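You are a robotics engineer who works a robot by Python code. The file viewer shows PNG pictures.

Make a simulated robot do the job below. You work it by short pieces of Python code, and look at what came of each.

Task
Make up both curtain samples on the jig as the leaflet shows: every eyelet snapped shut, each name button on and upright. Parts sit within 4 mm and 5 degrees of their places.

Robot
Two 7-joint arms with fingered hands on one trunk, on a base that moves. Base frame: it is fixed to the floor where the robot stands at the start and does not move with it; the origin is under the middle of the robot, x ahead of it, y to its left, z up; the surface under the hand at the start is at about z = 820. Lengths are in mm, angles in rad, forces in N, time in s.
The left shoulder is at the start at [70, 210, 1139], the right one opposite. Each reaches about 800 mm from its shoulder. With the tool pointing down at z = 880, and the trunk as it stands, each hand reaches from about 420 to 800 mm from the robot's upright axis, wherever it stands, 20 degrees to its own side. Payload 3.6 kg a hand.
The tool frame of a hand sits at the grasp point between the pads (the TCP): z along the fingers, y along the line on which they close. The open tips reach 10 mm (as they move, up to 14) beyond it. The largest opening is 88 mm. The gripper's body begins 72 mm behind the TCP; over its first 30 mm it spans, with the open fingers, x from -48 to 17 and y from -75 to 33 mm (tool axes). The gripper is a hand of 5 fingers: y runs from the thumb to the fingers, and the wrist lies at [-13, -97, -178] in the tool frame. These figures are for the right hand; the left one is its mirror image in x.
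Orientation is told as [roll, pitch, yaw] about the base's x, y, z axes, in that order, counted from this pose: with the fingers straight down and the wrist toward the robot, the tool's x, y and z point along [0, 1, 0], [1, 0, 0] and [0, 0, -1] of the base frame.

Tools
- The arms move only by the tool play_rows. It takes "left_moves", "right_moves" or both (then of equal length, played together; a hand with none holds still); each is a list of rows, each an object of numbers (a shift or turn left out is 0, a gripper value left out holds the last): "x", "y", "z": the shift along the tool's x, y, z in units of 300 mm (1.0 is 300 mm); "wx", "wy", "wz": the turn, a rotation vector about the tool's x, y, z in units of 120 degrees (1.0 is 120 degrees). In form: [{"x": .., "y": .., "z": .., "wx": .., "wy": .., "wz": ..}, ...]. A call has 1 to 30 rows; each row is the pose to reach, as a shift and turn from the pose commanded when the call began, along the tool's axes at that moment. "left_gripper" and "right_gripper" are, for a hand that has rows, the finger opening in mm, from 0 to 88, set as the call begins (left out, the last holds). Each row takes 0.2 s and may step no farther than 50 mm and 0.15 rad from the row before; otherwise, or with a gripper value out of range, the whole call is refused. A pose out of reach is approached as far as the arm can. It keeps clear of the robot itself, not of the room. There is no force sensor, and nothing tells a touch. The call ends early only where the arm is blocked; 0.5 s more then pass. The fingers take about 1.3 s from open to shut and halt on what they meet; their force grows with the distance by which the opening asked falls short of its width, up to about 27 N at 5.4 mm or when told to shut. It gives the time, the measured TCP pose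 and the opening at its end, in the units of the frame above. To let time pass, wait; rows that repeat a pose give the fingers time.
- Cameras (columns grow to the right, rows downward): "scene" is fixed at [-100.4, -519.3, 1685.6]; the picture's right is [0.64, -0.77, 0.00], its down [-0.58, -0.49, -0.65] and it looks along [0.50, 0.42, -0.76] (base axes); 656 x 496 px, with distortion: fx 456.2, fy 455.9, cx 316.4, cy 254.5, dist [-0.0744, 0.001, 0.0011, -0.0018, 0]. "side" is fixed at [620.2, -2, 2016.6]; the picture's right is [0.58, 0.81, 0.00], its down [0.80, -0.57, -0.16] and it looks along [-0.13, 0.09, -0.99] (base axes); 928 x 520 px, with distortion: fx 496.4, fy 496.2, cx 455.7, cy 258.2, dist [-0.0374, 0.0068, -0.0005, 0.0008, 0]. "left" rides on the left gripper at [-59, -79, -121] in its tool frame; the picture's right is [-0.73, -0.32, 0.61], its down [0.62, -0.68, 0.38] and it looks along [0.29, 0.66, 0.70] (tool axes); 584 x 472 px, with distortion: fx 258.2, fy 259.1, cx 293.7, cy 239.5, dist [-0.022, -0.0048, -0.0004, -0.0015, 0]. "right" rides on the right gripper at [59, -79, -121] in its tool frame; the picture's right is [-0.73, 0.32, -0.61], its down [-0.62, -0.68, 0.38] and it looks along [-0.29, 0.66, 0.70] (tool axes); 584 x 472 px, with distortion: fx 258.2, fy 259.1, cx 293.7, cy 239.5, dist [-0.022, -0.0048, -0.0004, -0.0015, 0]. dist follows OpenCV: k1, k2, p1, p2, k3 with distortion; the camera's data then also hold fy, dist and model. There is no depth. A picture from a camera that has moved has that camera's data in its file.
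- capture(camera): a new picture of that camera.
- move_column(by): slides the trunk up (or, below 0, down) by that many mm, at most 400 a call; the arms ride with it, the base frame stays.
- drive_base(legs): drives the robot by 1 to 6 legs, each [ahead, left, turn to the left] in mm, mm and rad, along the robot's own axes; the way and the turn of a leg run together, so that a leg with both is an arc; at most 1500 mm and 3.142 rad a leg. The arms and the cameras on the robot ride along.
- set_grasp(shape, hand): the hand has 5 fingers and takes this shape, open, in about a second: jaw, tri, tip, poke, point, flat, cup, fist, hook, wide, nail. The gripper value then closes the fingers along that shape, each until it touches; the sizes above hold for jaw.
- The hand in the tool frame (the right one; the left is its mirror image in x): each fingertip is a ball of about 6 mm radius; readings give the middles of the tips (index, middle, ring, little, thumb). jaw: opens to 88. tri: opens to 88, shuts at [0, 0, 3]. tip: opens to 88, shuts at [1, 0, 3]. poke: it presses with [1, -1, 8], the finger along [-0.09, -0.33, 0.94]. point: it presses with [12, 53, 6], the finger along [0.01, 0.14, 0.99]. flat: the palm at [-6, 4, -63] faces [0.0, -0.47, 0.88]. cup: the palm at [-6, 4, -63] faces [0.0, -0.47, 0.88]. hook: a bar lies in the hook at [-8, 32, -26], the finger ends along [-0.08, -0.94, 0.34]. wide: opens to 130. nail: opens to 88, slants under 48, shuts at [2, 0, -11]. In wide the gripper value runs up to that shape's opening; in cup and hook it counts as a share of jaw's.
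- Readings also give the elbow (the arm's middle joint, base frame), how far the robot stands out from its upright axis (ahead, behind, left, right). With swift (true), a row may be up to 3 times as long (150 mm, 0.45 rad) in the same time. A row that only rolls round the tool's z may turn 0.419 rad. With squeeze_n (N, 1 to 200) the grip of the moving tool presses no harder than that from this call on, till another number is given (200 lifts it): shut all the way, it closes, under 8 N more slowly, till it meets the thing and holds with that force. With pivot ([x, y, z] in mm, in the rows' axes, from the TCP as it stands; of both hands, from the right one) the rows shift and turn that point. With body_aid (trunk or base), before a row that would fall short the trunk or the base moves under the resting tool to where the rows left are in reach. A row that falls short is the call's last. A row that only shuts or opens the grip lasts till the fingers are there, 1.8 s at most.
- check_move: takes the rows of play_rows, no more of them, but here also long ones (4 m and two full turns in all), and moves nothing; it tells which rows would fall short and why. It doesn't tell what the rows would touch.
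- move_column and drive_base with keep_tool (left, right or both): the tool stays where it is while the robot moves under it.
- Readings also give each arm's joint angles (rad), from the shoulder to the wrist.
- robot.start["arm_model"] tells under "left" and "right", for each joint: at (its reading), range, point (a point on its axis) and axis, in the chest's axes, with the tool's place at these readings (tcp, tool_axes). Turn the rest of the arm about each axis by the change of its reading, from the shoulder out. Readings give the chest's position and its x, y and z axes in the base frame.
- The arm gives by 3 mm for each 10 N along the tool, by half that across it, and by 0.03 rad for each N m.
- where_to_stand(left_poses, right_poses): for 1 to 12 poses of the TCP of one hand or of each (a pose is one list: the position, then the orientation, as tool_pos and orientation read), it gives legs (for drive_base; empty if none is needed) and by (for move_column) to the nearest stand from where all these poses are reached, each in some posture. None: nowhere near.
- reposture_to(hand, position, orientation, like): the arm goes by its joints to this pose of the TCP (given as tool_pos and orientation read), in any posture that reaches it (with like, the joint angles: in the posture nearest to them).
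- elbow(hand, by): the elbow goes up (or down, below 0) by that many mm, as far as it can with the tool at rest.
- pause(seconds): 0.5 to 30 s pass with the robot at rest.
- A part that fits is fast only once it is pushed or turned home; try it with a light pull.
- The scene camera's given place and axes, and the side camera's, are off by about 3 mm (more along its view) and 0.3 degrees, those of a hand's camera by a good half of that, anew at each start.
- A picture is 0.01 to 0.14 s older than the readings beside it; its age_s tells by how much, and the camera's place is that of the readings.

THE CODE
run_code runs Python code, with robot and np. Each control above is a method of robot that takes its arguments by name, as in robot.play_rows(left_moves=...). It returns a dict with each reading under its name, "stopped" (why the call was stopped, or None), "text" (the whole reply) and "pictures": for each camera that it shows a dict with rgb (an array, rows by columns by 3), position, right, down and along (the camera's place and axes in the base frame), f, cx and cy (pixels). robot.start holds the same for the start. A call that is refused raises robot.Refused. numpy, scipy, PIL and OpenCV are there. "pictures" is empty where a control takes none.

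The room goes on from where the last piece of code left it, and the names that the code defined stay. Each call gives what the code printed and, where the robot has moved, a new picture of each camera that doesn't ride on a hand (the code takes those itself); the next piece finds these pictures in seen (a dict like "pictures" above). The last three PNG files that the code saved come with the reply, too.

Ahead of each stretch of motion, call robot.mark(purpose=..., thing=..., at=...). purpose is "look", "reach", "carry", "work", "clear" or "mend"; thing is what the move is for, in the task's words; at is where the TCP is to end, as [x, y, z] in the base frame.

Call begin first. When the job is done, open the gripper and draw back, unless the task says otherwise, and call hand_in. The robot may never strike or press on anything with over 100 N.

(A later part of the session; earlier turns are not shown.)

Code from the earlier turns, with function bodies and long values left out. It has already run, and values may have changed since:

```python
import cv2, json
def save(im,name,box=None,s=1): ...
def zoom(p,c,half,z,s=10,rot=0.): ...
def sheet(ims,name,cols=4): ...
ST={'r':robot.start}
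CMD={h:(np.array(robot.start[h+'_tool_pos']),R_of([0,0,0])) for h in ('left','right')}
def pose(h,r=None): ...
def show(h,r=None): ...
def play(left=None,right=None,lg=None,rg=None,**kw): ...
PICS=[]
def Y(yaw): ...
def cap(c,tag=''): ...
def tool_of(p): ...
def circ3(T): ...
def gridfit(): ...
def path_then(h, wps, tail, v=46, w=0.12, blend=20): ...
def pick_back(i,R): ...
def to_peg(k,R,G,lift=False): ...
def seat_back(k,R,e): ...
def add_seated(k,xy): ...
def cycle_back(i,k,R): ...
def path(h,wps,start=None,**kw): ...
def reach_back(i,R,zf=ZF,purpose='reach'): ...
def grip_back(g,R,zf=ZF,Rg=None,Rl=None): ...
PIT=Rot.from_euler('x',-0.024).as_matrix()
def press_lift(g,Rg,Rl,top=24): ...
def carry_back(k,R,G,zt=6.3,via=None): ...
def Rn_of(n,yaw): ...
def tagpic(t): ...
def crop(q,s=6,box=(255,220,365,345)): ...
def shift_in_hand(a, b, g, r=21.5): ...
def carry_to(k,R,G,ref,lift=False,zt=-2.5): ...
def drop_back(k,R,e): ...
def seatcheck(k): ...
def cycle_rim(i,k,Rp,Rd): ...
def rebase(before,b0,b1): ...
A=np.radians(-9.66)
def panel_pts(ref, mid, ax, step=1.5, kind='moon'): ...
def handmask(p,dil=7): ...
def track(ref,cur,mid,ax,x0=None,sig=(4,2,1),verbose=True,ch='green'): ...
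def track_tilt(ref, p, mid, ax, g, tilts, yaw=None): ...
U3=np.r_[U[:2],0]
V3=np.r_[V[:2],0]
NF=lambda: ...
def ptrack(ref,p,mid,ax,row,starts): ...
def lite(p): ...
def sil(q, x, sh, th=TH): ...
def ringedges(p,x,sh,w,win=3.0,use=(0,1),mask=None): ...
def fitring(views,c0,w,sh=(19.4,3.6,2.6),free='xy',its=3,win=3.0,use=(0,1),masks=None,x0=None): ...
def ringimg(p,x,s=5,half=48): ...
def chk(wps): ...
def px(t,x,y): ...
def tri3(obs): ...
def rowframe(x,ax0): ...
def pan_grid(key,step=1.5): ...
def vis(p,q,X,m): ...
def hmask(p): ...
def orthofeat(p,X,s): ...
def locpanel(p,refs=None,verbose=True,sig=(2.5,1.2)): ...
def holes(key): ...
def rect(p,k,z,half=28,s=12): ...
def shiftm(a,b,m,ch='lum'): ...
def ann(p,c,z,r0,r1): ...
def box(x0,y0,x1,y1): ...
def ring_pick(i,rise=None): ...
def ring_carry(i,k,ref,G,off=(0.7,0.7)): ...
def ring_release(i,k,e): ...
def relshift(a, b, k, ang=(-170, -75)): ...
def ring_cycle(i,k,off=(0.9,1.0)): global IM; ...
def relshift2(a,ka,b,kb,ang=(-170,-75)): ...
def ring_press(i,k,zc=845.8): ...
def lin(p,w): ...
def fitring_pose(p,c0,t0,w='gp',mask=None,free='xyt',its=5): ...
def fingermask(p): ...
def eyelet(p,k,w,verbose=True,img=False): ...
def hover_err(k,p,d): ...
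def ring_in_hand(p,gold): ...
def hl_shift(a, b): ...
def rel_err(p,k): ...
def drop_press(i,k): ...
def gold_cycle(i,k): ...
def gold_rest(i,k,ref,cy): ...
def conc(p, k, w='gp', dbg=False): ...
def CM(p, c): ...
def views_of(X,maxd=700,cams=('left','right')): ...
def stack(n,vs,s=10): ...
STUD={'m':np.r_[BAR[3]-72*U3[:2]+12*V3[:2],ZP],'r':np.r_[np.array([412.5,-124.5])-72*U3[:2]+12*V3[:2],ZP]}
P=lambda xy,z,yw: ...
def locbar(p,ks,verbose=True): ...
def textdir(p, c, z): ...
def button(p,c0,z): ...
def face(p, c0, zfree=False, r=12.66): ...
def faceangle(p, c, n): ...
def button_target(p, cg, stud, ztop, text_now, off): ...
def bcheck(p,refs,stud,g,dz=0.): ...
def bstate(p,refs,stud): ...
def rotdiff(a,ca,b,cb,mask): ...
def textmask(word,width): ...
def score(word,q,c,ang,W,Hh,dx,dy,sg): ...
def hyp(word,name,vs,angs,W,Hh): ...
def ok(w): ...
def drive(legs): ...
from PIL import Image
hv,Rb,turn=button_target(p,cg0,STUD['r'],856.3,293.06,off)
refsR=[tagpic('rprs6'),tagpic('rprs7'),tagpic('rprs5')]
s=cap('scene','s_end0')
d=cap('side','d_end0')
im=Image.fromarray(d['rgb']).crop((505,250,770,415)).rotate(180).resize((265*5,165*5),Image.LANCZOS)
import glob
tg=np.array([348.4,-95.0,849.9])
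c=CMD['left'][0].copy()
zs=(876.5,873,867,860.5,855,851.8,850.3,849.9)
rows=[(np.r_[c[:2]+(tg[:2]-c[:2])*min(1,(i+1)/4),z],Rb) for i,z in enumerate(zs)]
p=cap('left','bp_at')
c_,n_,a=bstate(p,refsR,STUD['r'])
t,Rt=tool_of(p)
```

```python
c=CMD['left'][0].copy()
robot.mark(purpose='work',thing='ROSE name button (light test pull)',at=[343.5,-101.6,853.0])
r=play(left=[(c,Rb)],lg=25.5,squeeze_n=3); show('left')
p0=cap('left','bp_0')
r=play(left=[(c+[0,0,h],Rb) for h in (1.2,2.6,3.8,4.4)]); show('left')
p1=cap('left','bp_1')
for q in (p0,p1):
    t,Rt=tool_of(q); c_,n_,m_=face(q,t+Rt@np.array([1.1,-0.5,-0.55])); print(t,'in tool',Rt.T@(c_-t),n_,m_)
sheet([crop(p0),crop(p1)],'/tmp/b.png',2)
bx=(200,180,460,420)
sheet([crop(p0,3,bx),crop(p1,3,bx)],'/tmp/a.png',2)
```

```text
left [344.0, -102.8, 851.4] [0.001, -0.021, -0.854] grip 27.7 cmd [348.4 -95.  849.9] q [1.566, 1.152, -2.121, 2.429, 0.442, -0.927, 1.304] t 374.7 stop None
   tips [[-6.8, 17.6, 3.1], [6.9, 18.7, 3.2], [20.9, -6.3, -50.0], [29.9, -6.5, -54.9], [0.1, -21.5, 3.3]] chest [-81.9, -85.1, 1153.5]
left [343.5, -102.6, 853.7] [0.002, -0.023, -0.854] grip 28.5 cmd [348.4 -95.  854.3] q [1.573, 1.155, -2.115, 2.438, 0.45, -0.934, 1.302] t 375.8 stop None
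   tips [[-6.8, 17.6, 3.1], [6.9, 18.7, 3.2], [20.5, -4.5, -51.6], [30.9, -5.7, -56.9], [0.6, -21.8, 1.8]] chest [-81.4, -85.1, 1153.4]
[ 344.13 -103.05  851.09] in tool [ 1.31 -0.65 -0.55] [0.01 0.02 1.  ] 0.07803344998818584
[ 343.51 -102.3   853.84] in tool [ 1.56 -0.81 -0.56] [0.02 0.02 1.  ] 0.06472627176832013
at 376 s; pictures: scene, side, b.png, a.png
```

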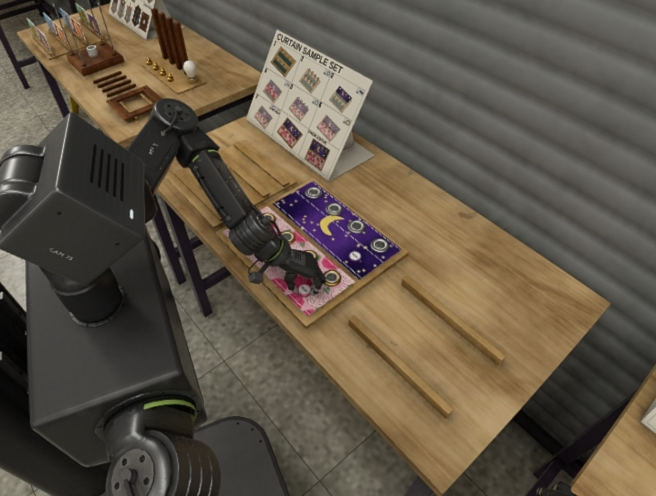

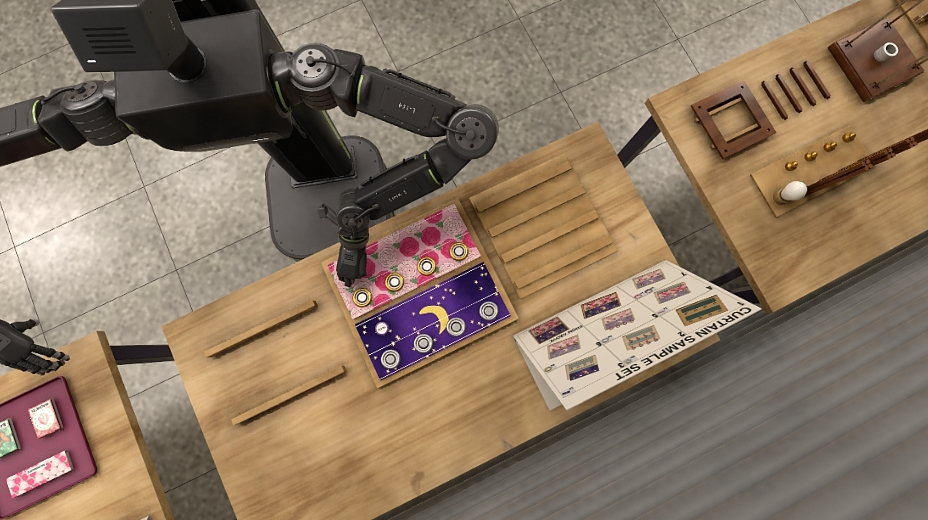

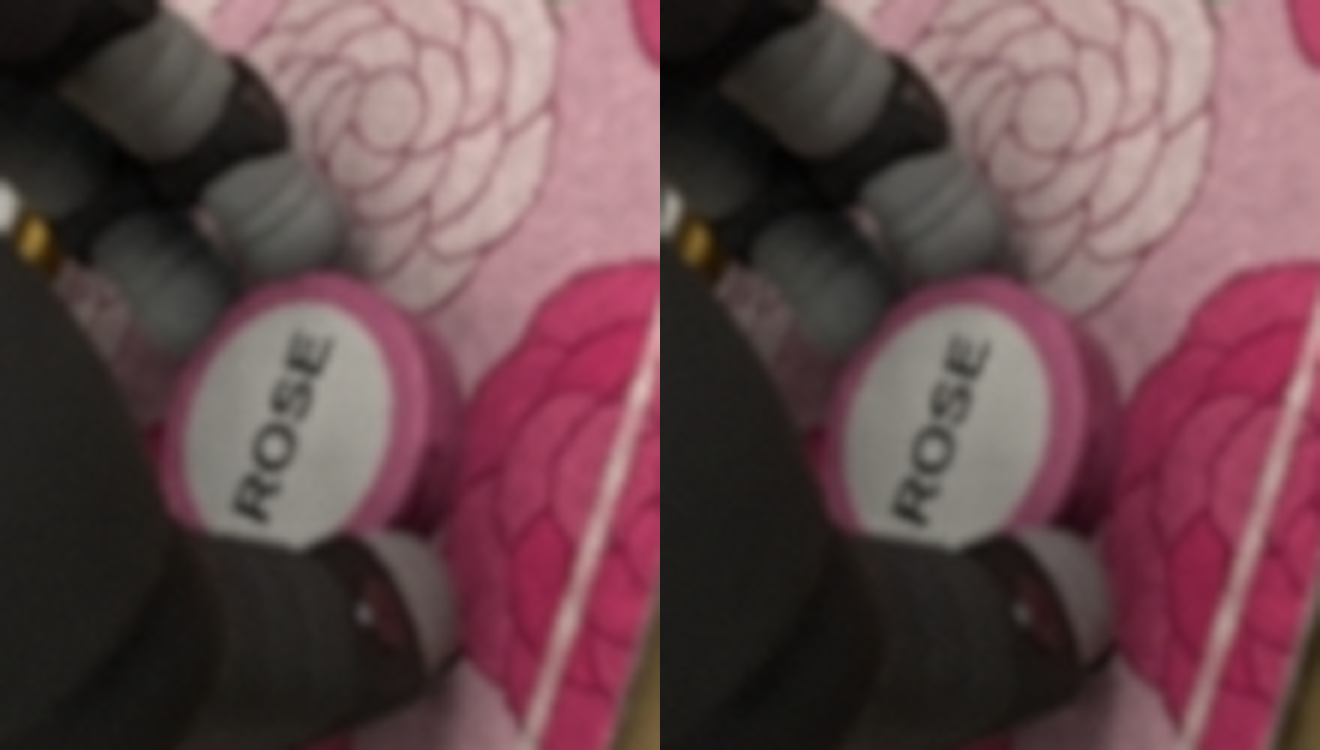

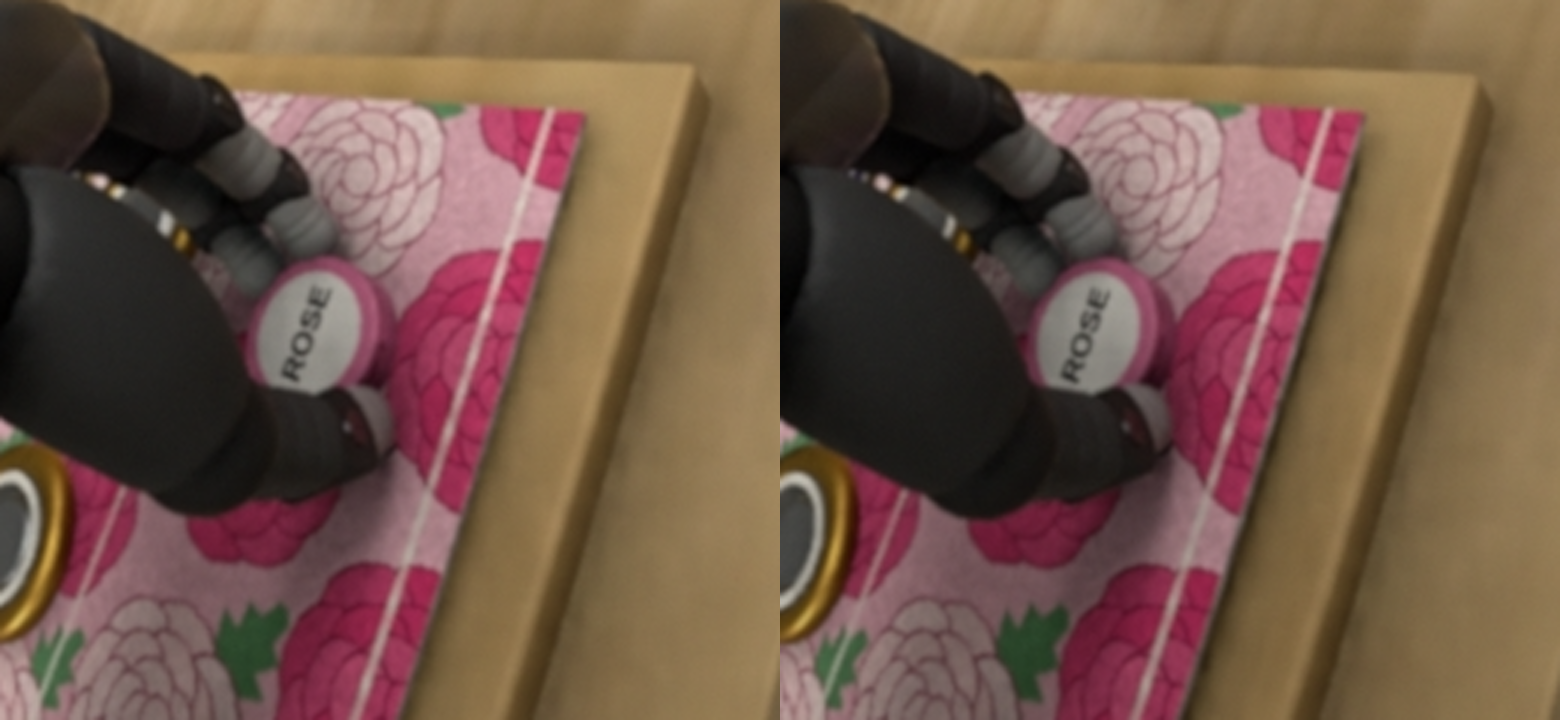

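```python
c=CMD['left'][0].copy(); lo=c-[0,0,4.2]
end=np.array([335.,135.,985.]); Re=Y(-0.7)@PIT
ps=[(lo,Rb),(lo+[0,0,4],Rb),(lo+[0,0,14],Rb)]
ps+=path('left',[(lo+[0,4,60],Rb),(end,Re)],start=(lo+[0,0,14],Rb),v=42,blend=35)
print(len(ps),chk([(c-[0,0,2],Rb)]+ps))
robot.mark(purpose='work',thing='ROSE name button (light test pull)',at=[343.9,-102.4,850.3])
r=play(left=[(c-[0,0,h],Rb) for h in (1.6,3.4,4.2)])
robot.mark(purpose='clear',thing='ROSE name button',at=[331.0,128.0,985.0])
r=play(left=ps,lg=48); show('left')
p=cap('left','fin'); save(p['rgb'],'/tmp/a.png',s=2)
```

```text
12 left hand would fall short: row 6, 7, 8, 9, 10, 11, 12, 13 (row 6: joint 4 at its end (1 is at the shoulder); short by 11.0 mm and 0.0 rad; the last pose is in reach with the trunk moved by -100.0 mm; with body_aid the robot looks for a place from which the ro
left [344.2, -95.4, 898.7] [0.002, -0.023, -0.854] grip 47.5 cmd [335. 135. 985.] q [1.695, 1.239, -2.063, 2.512, 0.651, -0.97, 1.178] t 379.4 stop None
   tips [[-7.4, 28.7, 2.4], [6.4, 29.5, 3.2], [21.1, -6.3, -46.9], [31.5, -7.3, -51.5], [0.1, -30.9, 1.7]] chest [-81.4, -85.2, 1153.4]
at 379 s; pictures: scene, side, a.png
```

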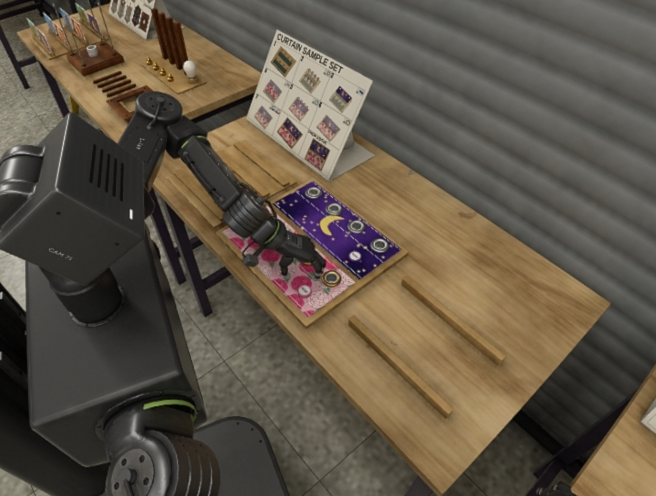

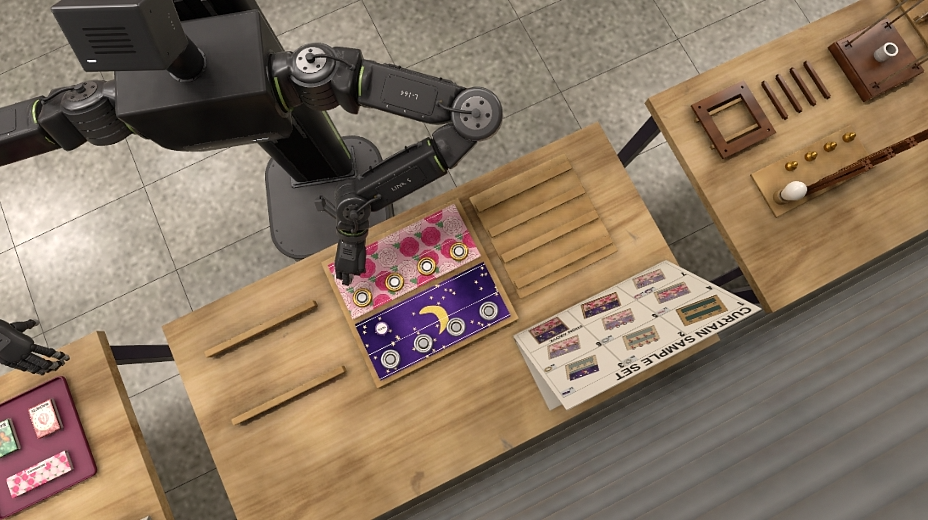

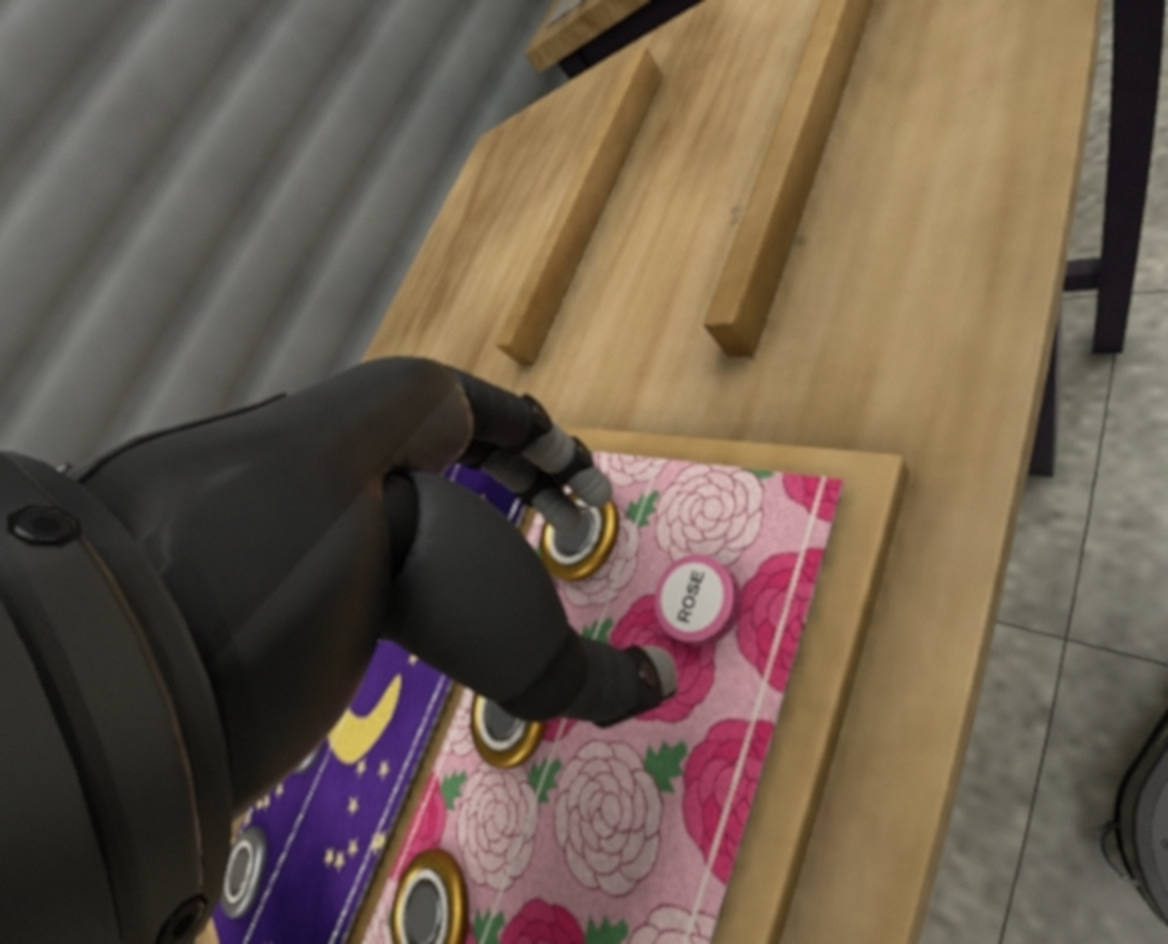

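```python
print(ST['r']['text'][:700])
c_,n_,a=bstate(p,refsR,STUD['r'])
pp,RR=pose('left'); CMD['left']=(pp.copy(),Rb)
for end,yaw in (((430,130,985),-0.6),((460,100,990),-0.5),((420,200,985),-0.3),((480,-20,1000),-0.7)):
    ps=path('left',[(np.array(end,float),Y(yaw)@PIT)],v=42)
    print(end,yaw,len(ps),chk(ps))
```

```text
clock: 379.4
left_tool_pos: [344.2, -95.4, 898.7]
left_orientation: [0.002, -0.023, -0.854]
left_grip_width: 47.5
left_shape: tri
left_fingertips: [[-7.4, 28.7, 2.4], [6.4, 29.5, 3.2], [21.1, -6.3, -46.9], [31.5, -7.3, -51.5], [0.1, -30.9, 1.7]]
left_joint angles: [1.695, 1.239, -2.063, 2.512, 0.651, -0.97, 1.178]
left_elbow: [308.5, 270.8, 1157.0]
left hand out of reach, approached as far as the arm can: row 5 (row 5: joint 4 at its end (1 is at the shoulder); short by 9.0 mm and 0.0 rad)
right_tool_pos: [152.0, -670.0, 1029.7]
right_orientation: [0.002, 0.0, 0.141]
right_grip_width: 87.5
right_shape: jaw
right_fingertips: [[5.6, 49.1, 2.1], [-8.8, 50.5, 2.9], [-22.6, 50.5, -0.1], [-36.5, 4
panloc n 2790 cc 0.89 e [-0.43  0.72 -0.73  0.63 -1.13 -2.02] tool [343.62 -94.19 898.48] off [   8.62 -229.19  -86.52]
button - stud [ 0.14 -0.39  8.  ] n [ 0.01 -0.01  1.  ] mad 0.08 text 89.9 | free height [ 1.01 -0.62  6.47]
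(430, 130, 985) -0.6 8 left hand would fall short: row 2 (row 2: joint 4 at its end (1 is at the shoulder); short by 33.0 mm and 0.035 rad; another posture of the arm reaches the last pose; with body_aid the robot looks for a place from which the rows are in reach)
(460, 100, 990) -0.5 8 every row is in reach
(420, 200, 985) -0.3 10 left hand would fall short: row 1, 2, 3, 4, 5, 6, 7 (row 1: joint 4 at its end (1 is at the shoulder); short by 8.0 mm and 0.017 rad; another posture of the arm reaches the last pose; with body_aid the robot looks for a place from which the rows are in reach)
(480, -20, 1000) -0.7 7 every row is in reach
at 379 s; pictures: scene, side
```

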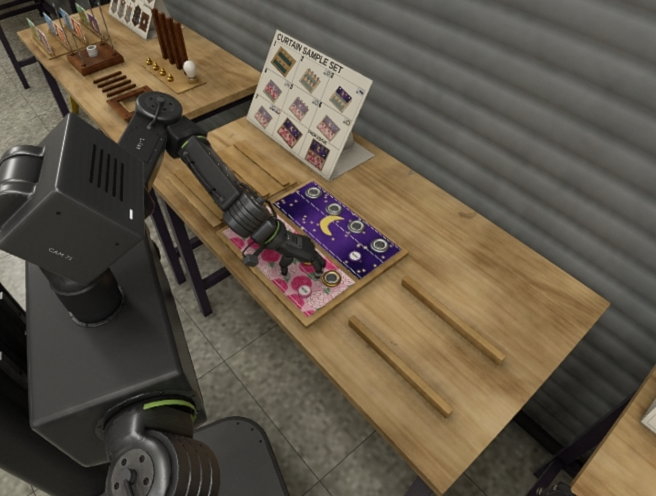

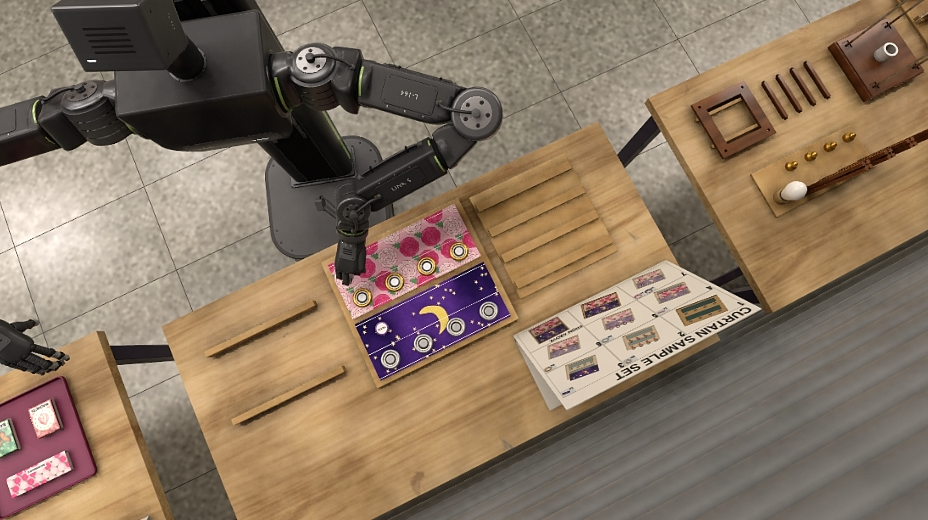

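```python
robot.mark(purpose='clear',thing='both curtain samples',at=[344.0,-95.0,1029.0])
r=robot.move_column(by=130); ST['r']=r; CMD['left']=(pose('left')[0],Rb); show('left')
p=cap('left','fin2'); s=cap('scene','s_fin'); d=cap('side','d_fin')
save(p['rgb'],'/tmp/a.png',s=2)
save(s['rgb'],'/tmp/b.png',box=(205,165,425,340),s=5)
save(d['rgb'],'/tmp/c.png',box=(310,185,535,400),s=5)
```

```text
left [344.1, -95.3, 1030.1] [0.002, -0.023, -0.854] grip 47.5 cmd [ 344.1  -95.3 1030.1] q [1.728, 1.237, -2.093, 2.513, 0.654, -0.963, 1.183] t 381.4 stop None
   tips [[-7.4, 28.7, 2.4], [6.4, 29.5, 3.2], [21.1, -6.3, -46.9], [31.5, -7.3, -51.5], [0.1, -30.9, 1.7]] chest [-81.6, -85.3, 1282.5]
at 381 s; pictures: scene, side, a.png, b.png, c.png
```

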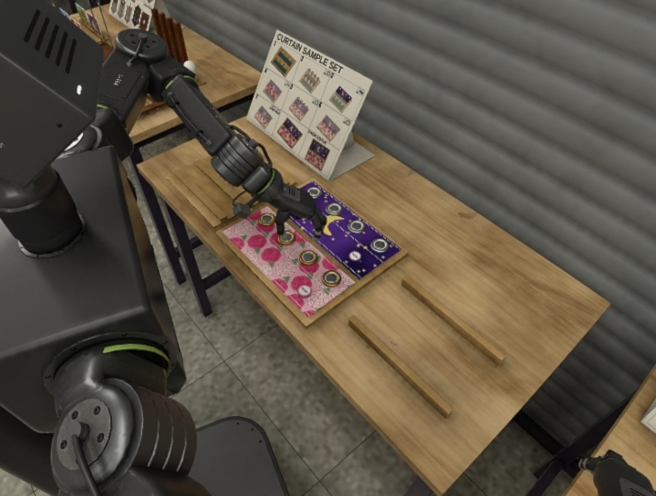

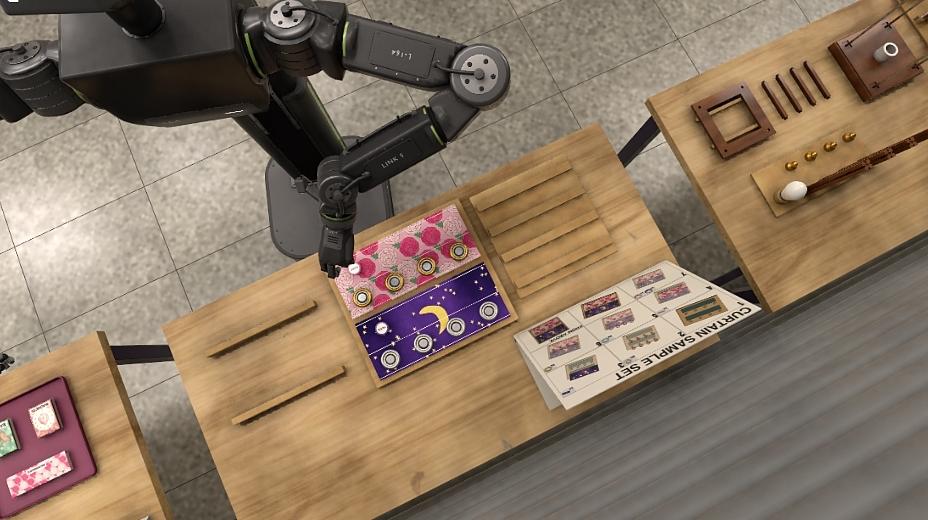

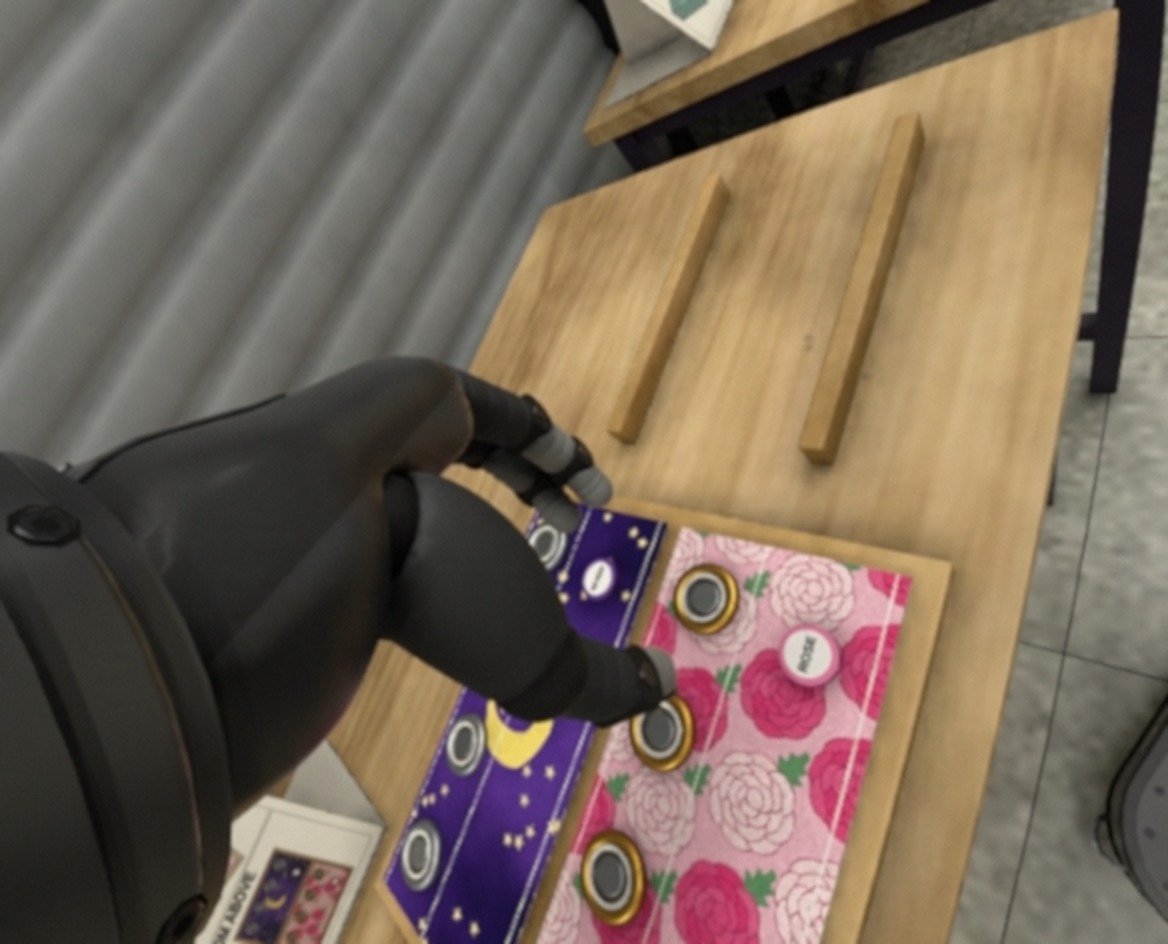

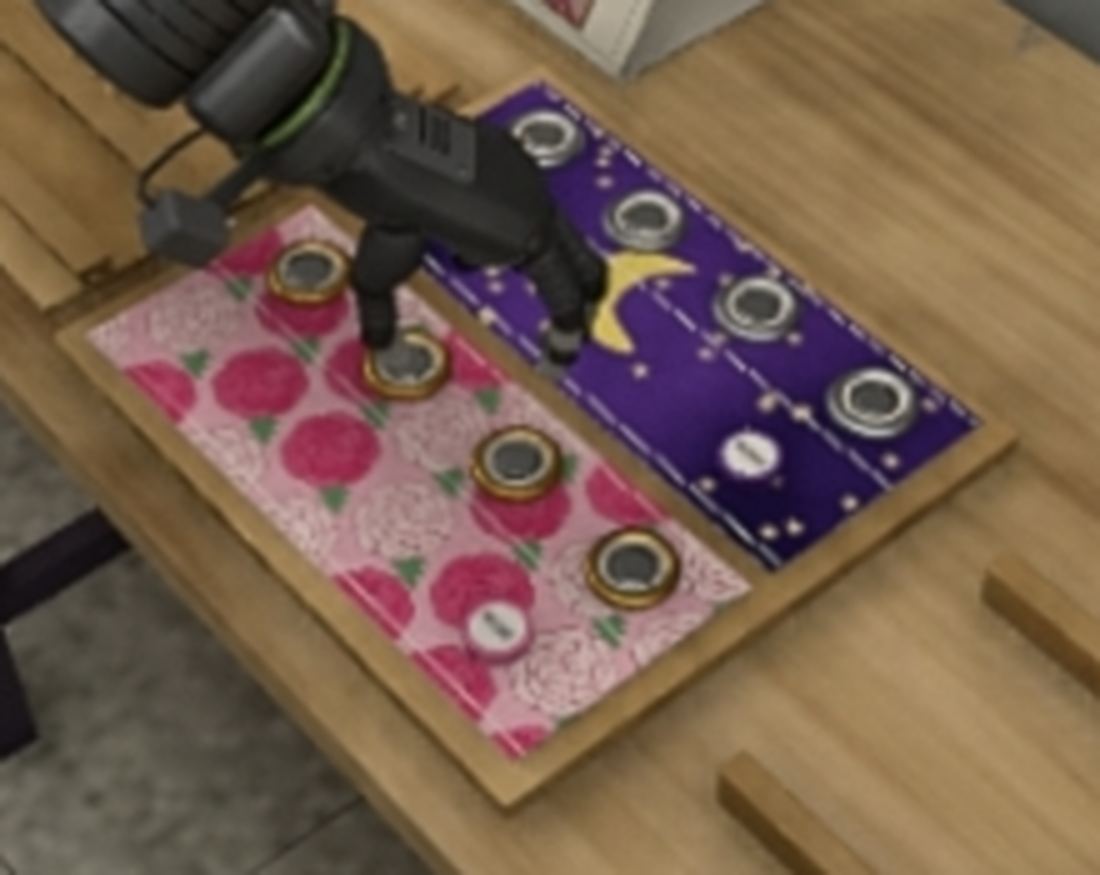

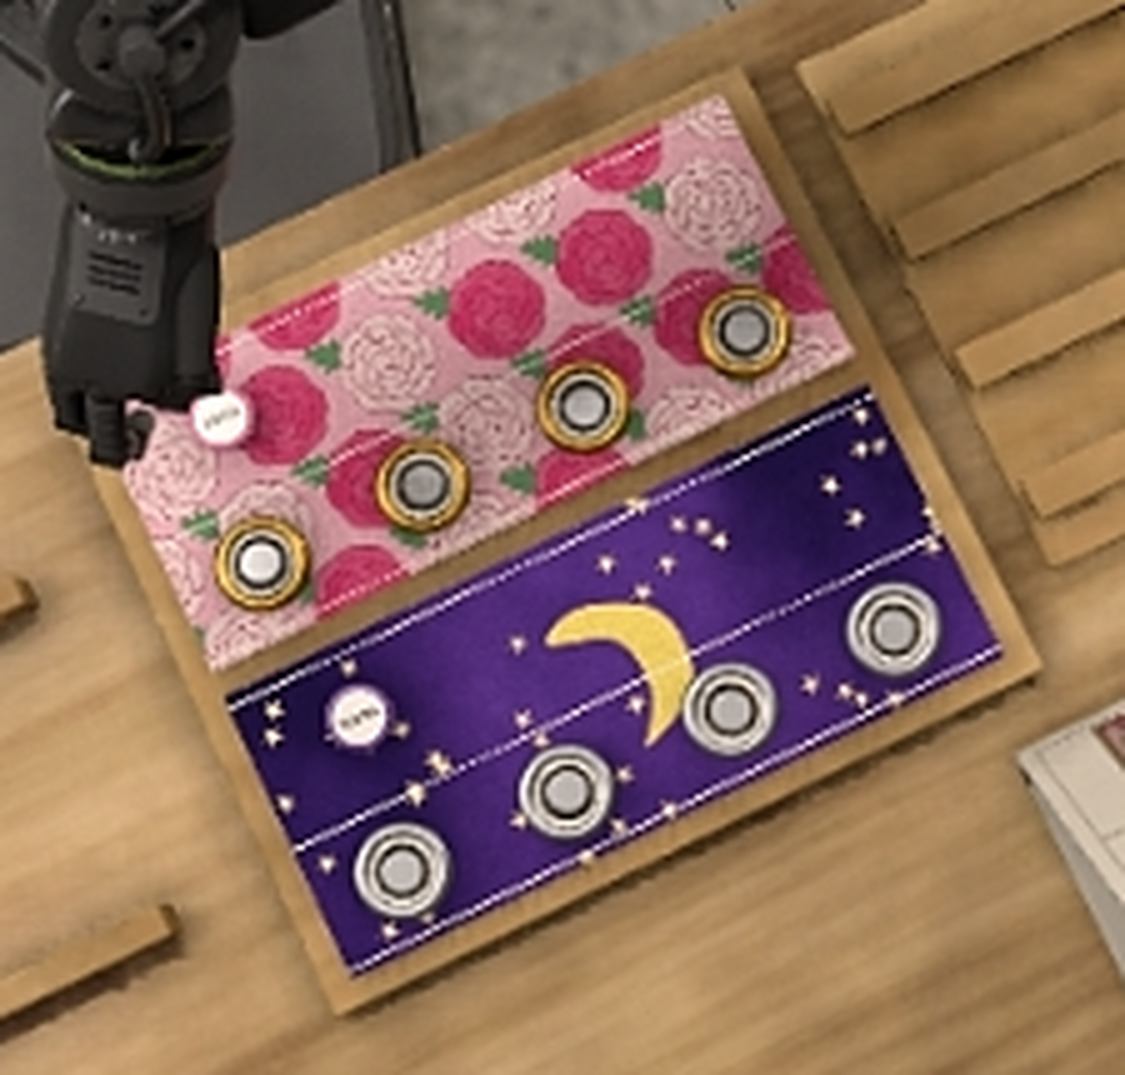

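```python
def Z(tag,c,half,z,s):
    q=tagpic(tag); l=dict(lite(q)); l['rgb']=q['rgb']; return zoom(l,c,half,z,s,rot=A)
sheet([Z('bm_rel',STUD['m'],45,849.7,7),Z('fin',STUD['r'],45,849.7,7)],'/tmp/a.png',2)
d0=tagpic('d_end0'); d1=tagpic('d_fin')
g0=cv2.cvtColor(d0['rgb'],cv2.COLOR_RGB2GRAY).astype(np.float32); g1=cv2.cvtColor(d1['rgb'],cv2.COLOR_RGB2GRAY).astype(np.float32)
for nm,(x,y) in dict(rose_l=(440,228),rose_m=(405,250),ring4=(459,251),ring5=(427,266),ring6=(394,282),ring7=(362,298),moon=(432,318),moonb=(381,328),table=(260,400)).items():
    a=g0[y-13:y+13,x-13:x+13]; b=g1[y-13:y+13,x-13:x+13]; W=np.eye(2,3,dtype=np.float32)
    try:
        cc,W=cv2.findTransformECC(a,b,W,cv2.MOTION_TRANSLATION); print(nm,'cc %.2f'%cc,'shift mm',np.round(W[:,2]*2.4,2))
    except Exception as e: print(nm,'-')
print(np.degrees(A))
```

```text
rose_l cc 0.83 shift mm [-0.97 -0.6 ]
rose_m cc 0.81 shift mm [0.95 1.99]
ring4 cc 0.93 shift mm [-0.22  0.17]
ring5 cc 0.92 shift mm [0.19 0.6 ]
ring6 cc 0.76 shift mm [0.03 0.27]
ring7 cc 0.77 shift mm [-0.7  0.5]
moon cc 1.00 shift mm [-0.01 -0.06]
moonb cc 1.00 shift mm [-0.01 -0.03]
table cc 1.00 shift mm [0.17 0.  ]
-9.66
at 381 s; pictures: a.png
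```

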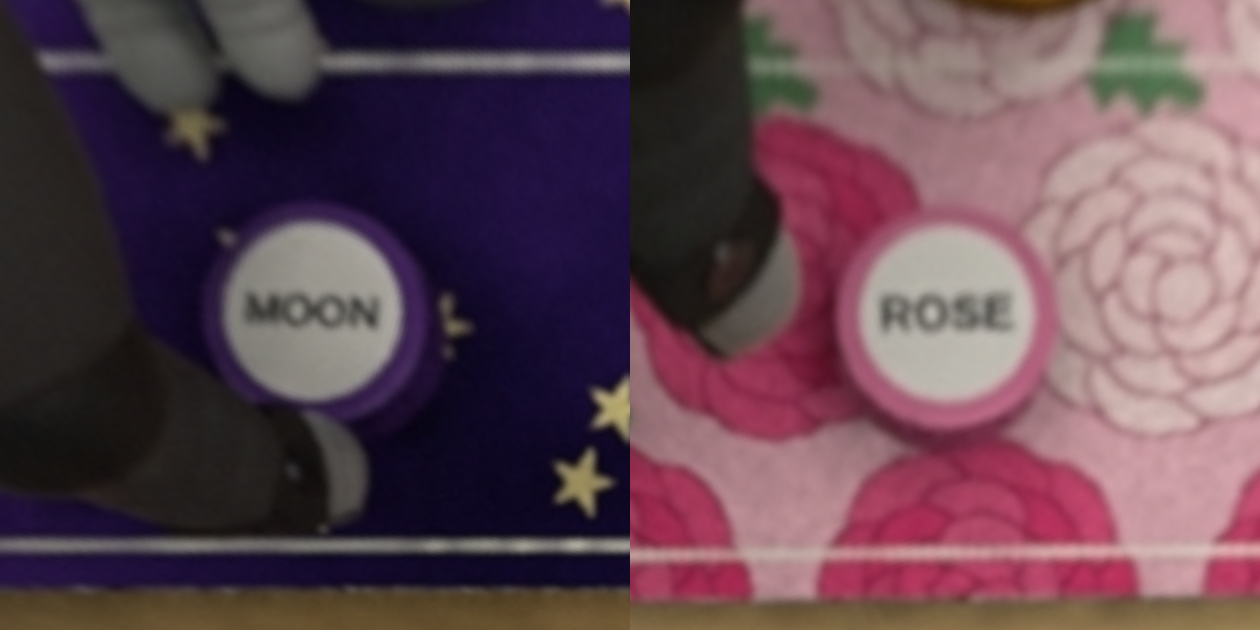

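```python
s0=tagpic('s_base'); s1=tagpic('s_fin')
def hp(q):
    g=q['rgb'].astype(np.float32); f=np.log(g[...,1]+8); return f-cv2.GaussianBlur(f,(0,0),4)
g0,g1=hp(s0),hp(s1)
for nm,(x,y) in dict(rose_l=(250,243),rose_m=(275,262),ring6=(309,258),ring7=(331,279),rose_r=(318,298),moon=(355,245),rail=(355,322)).items():
    a=g0[y-9:y+9,x-9:x+9]; b=g1[y-9:y+9,x-9:x+9]; W=np.eye(2,3,dtype=np.float32)
    try:
        cc,W=cv2.findTransformECC(a,b,W,cv2.MOTION_TRANSLATION,(3,50,1e-4),None,1); print(nm,'cc %.2f'%cc,'shift mm',np.round(W[:,2]*2.3,2))
    except Exception as e: print(nm,'-')
cn=STUD['r']-25*U3-35*V3 if abs(V3[1])>0.5 else STUD['r']
print(U3,V3)
cn=STUD['r']+np.array([-np.cos(A),-np.sin(A),0])*15+np.array([np.sin(A),-np.cos(A),0])*35
sheet([Z(k,cn,55,841.7,6) for k in ('br_prs','fin')],'/tmp/a.png',2)
```

```text
rose_l cc 1.00 shift mm [0.27 0.34]
rose_m cc 0.99 shift mm [ 0.77 -0.01]
ring6 cc 0.97 shift mm [0.34 0.01]
ring7 cc 0.94 shift mm [ 1.14 -0.41]
rose_r -
moon cc 0.41 shift mm [ 2.86 -2.34]
rail cc 1.00 shift mm [ 0.07 -0.  ]
[ 0.99 -0.17  0.  ] [0.17 0.99 0.  ]
at 381 s; pictures: a.png
```

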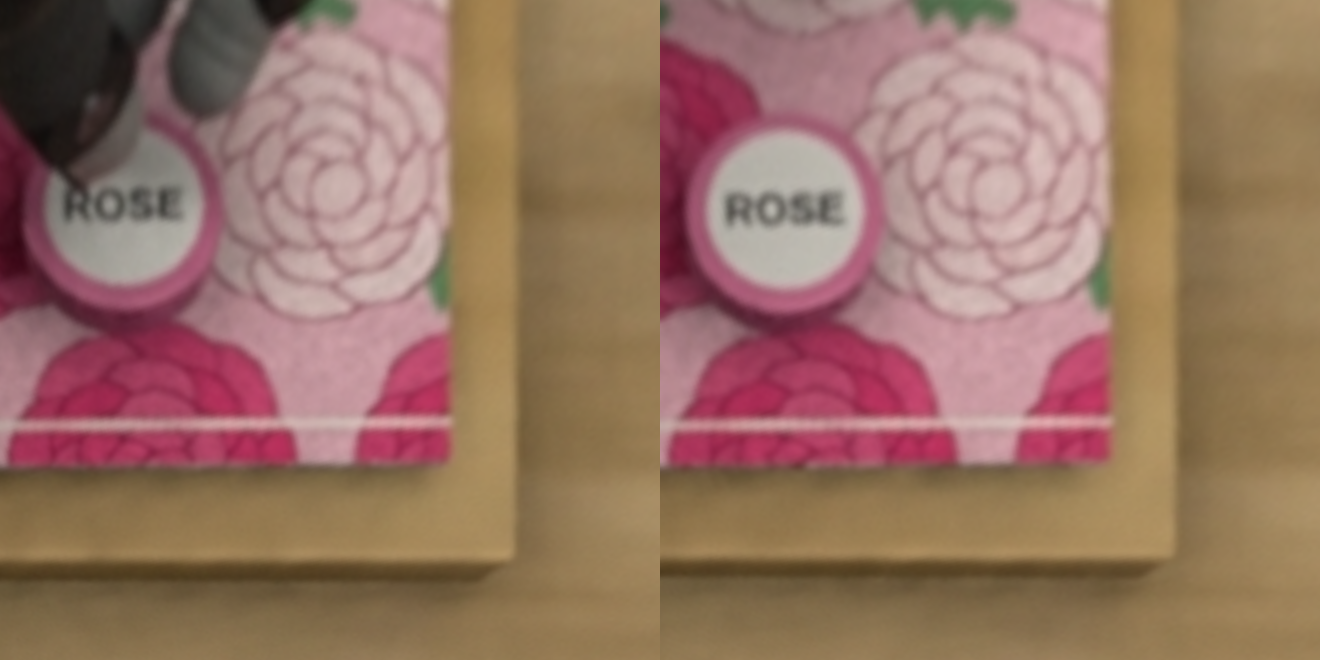

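Request:
hand_in()

```text
Handed in.
```

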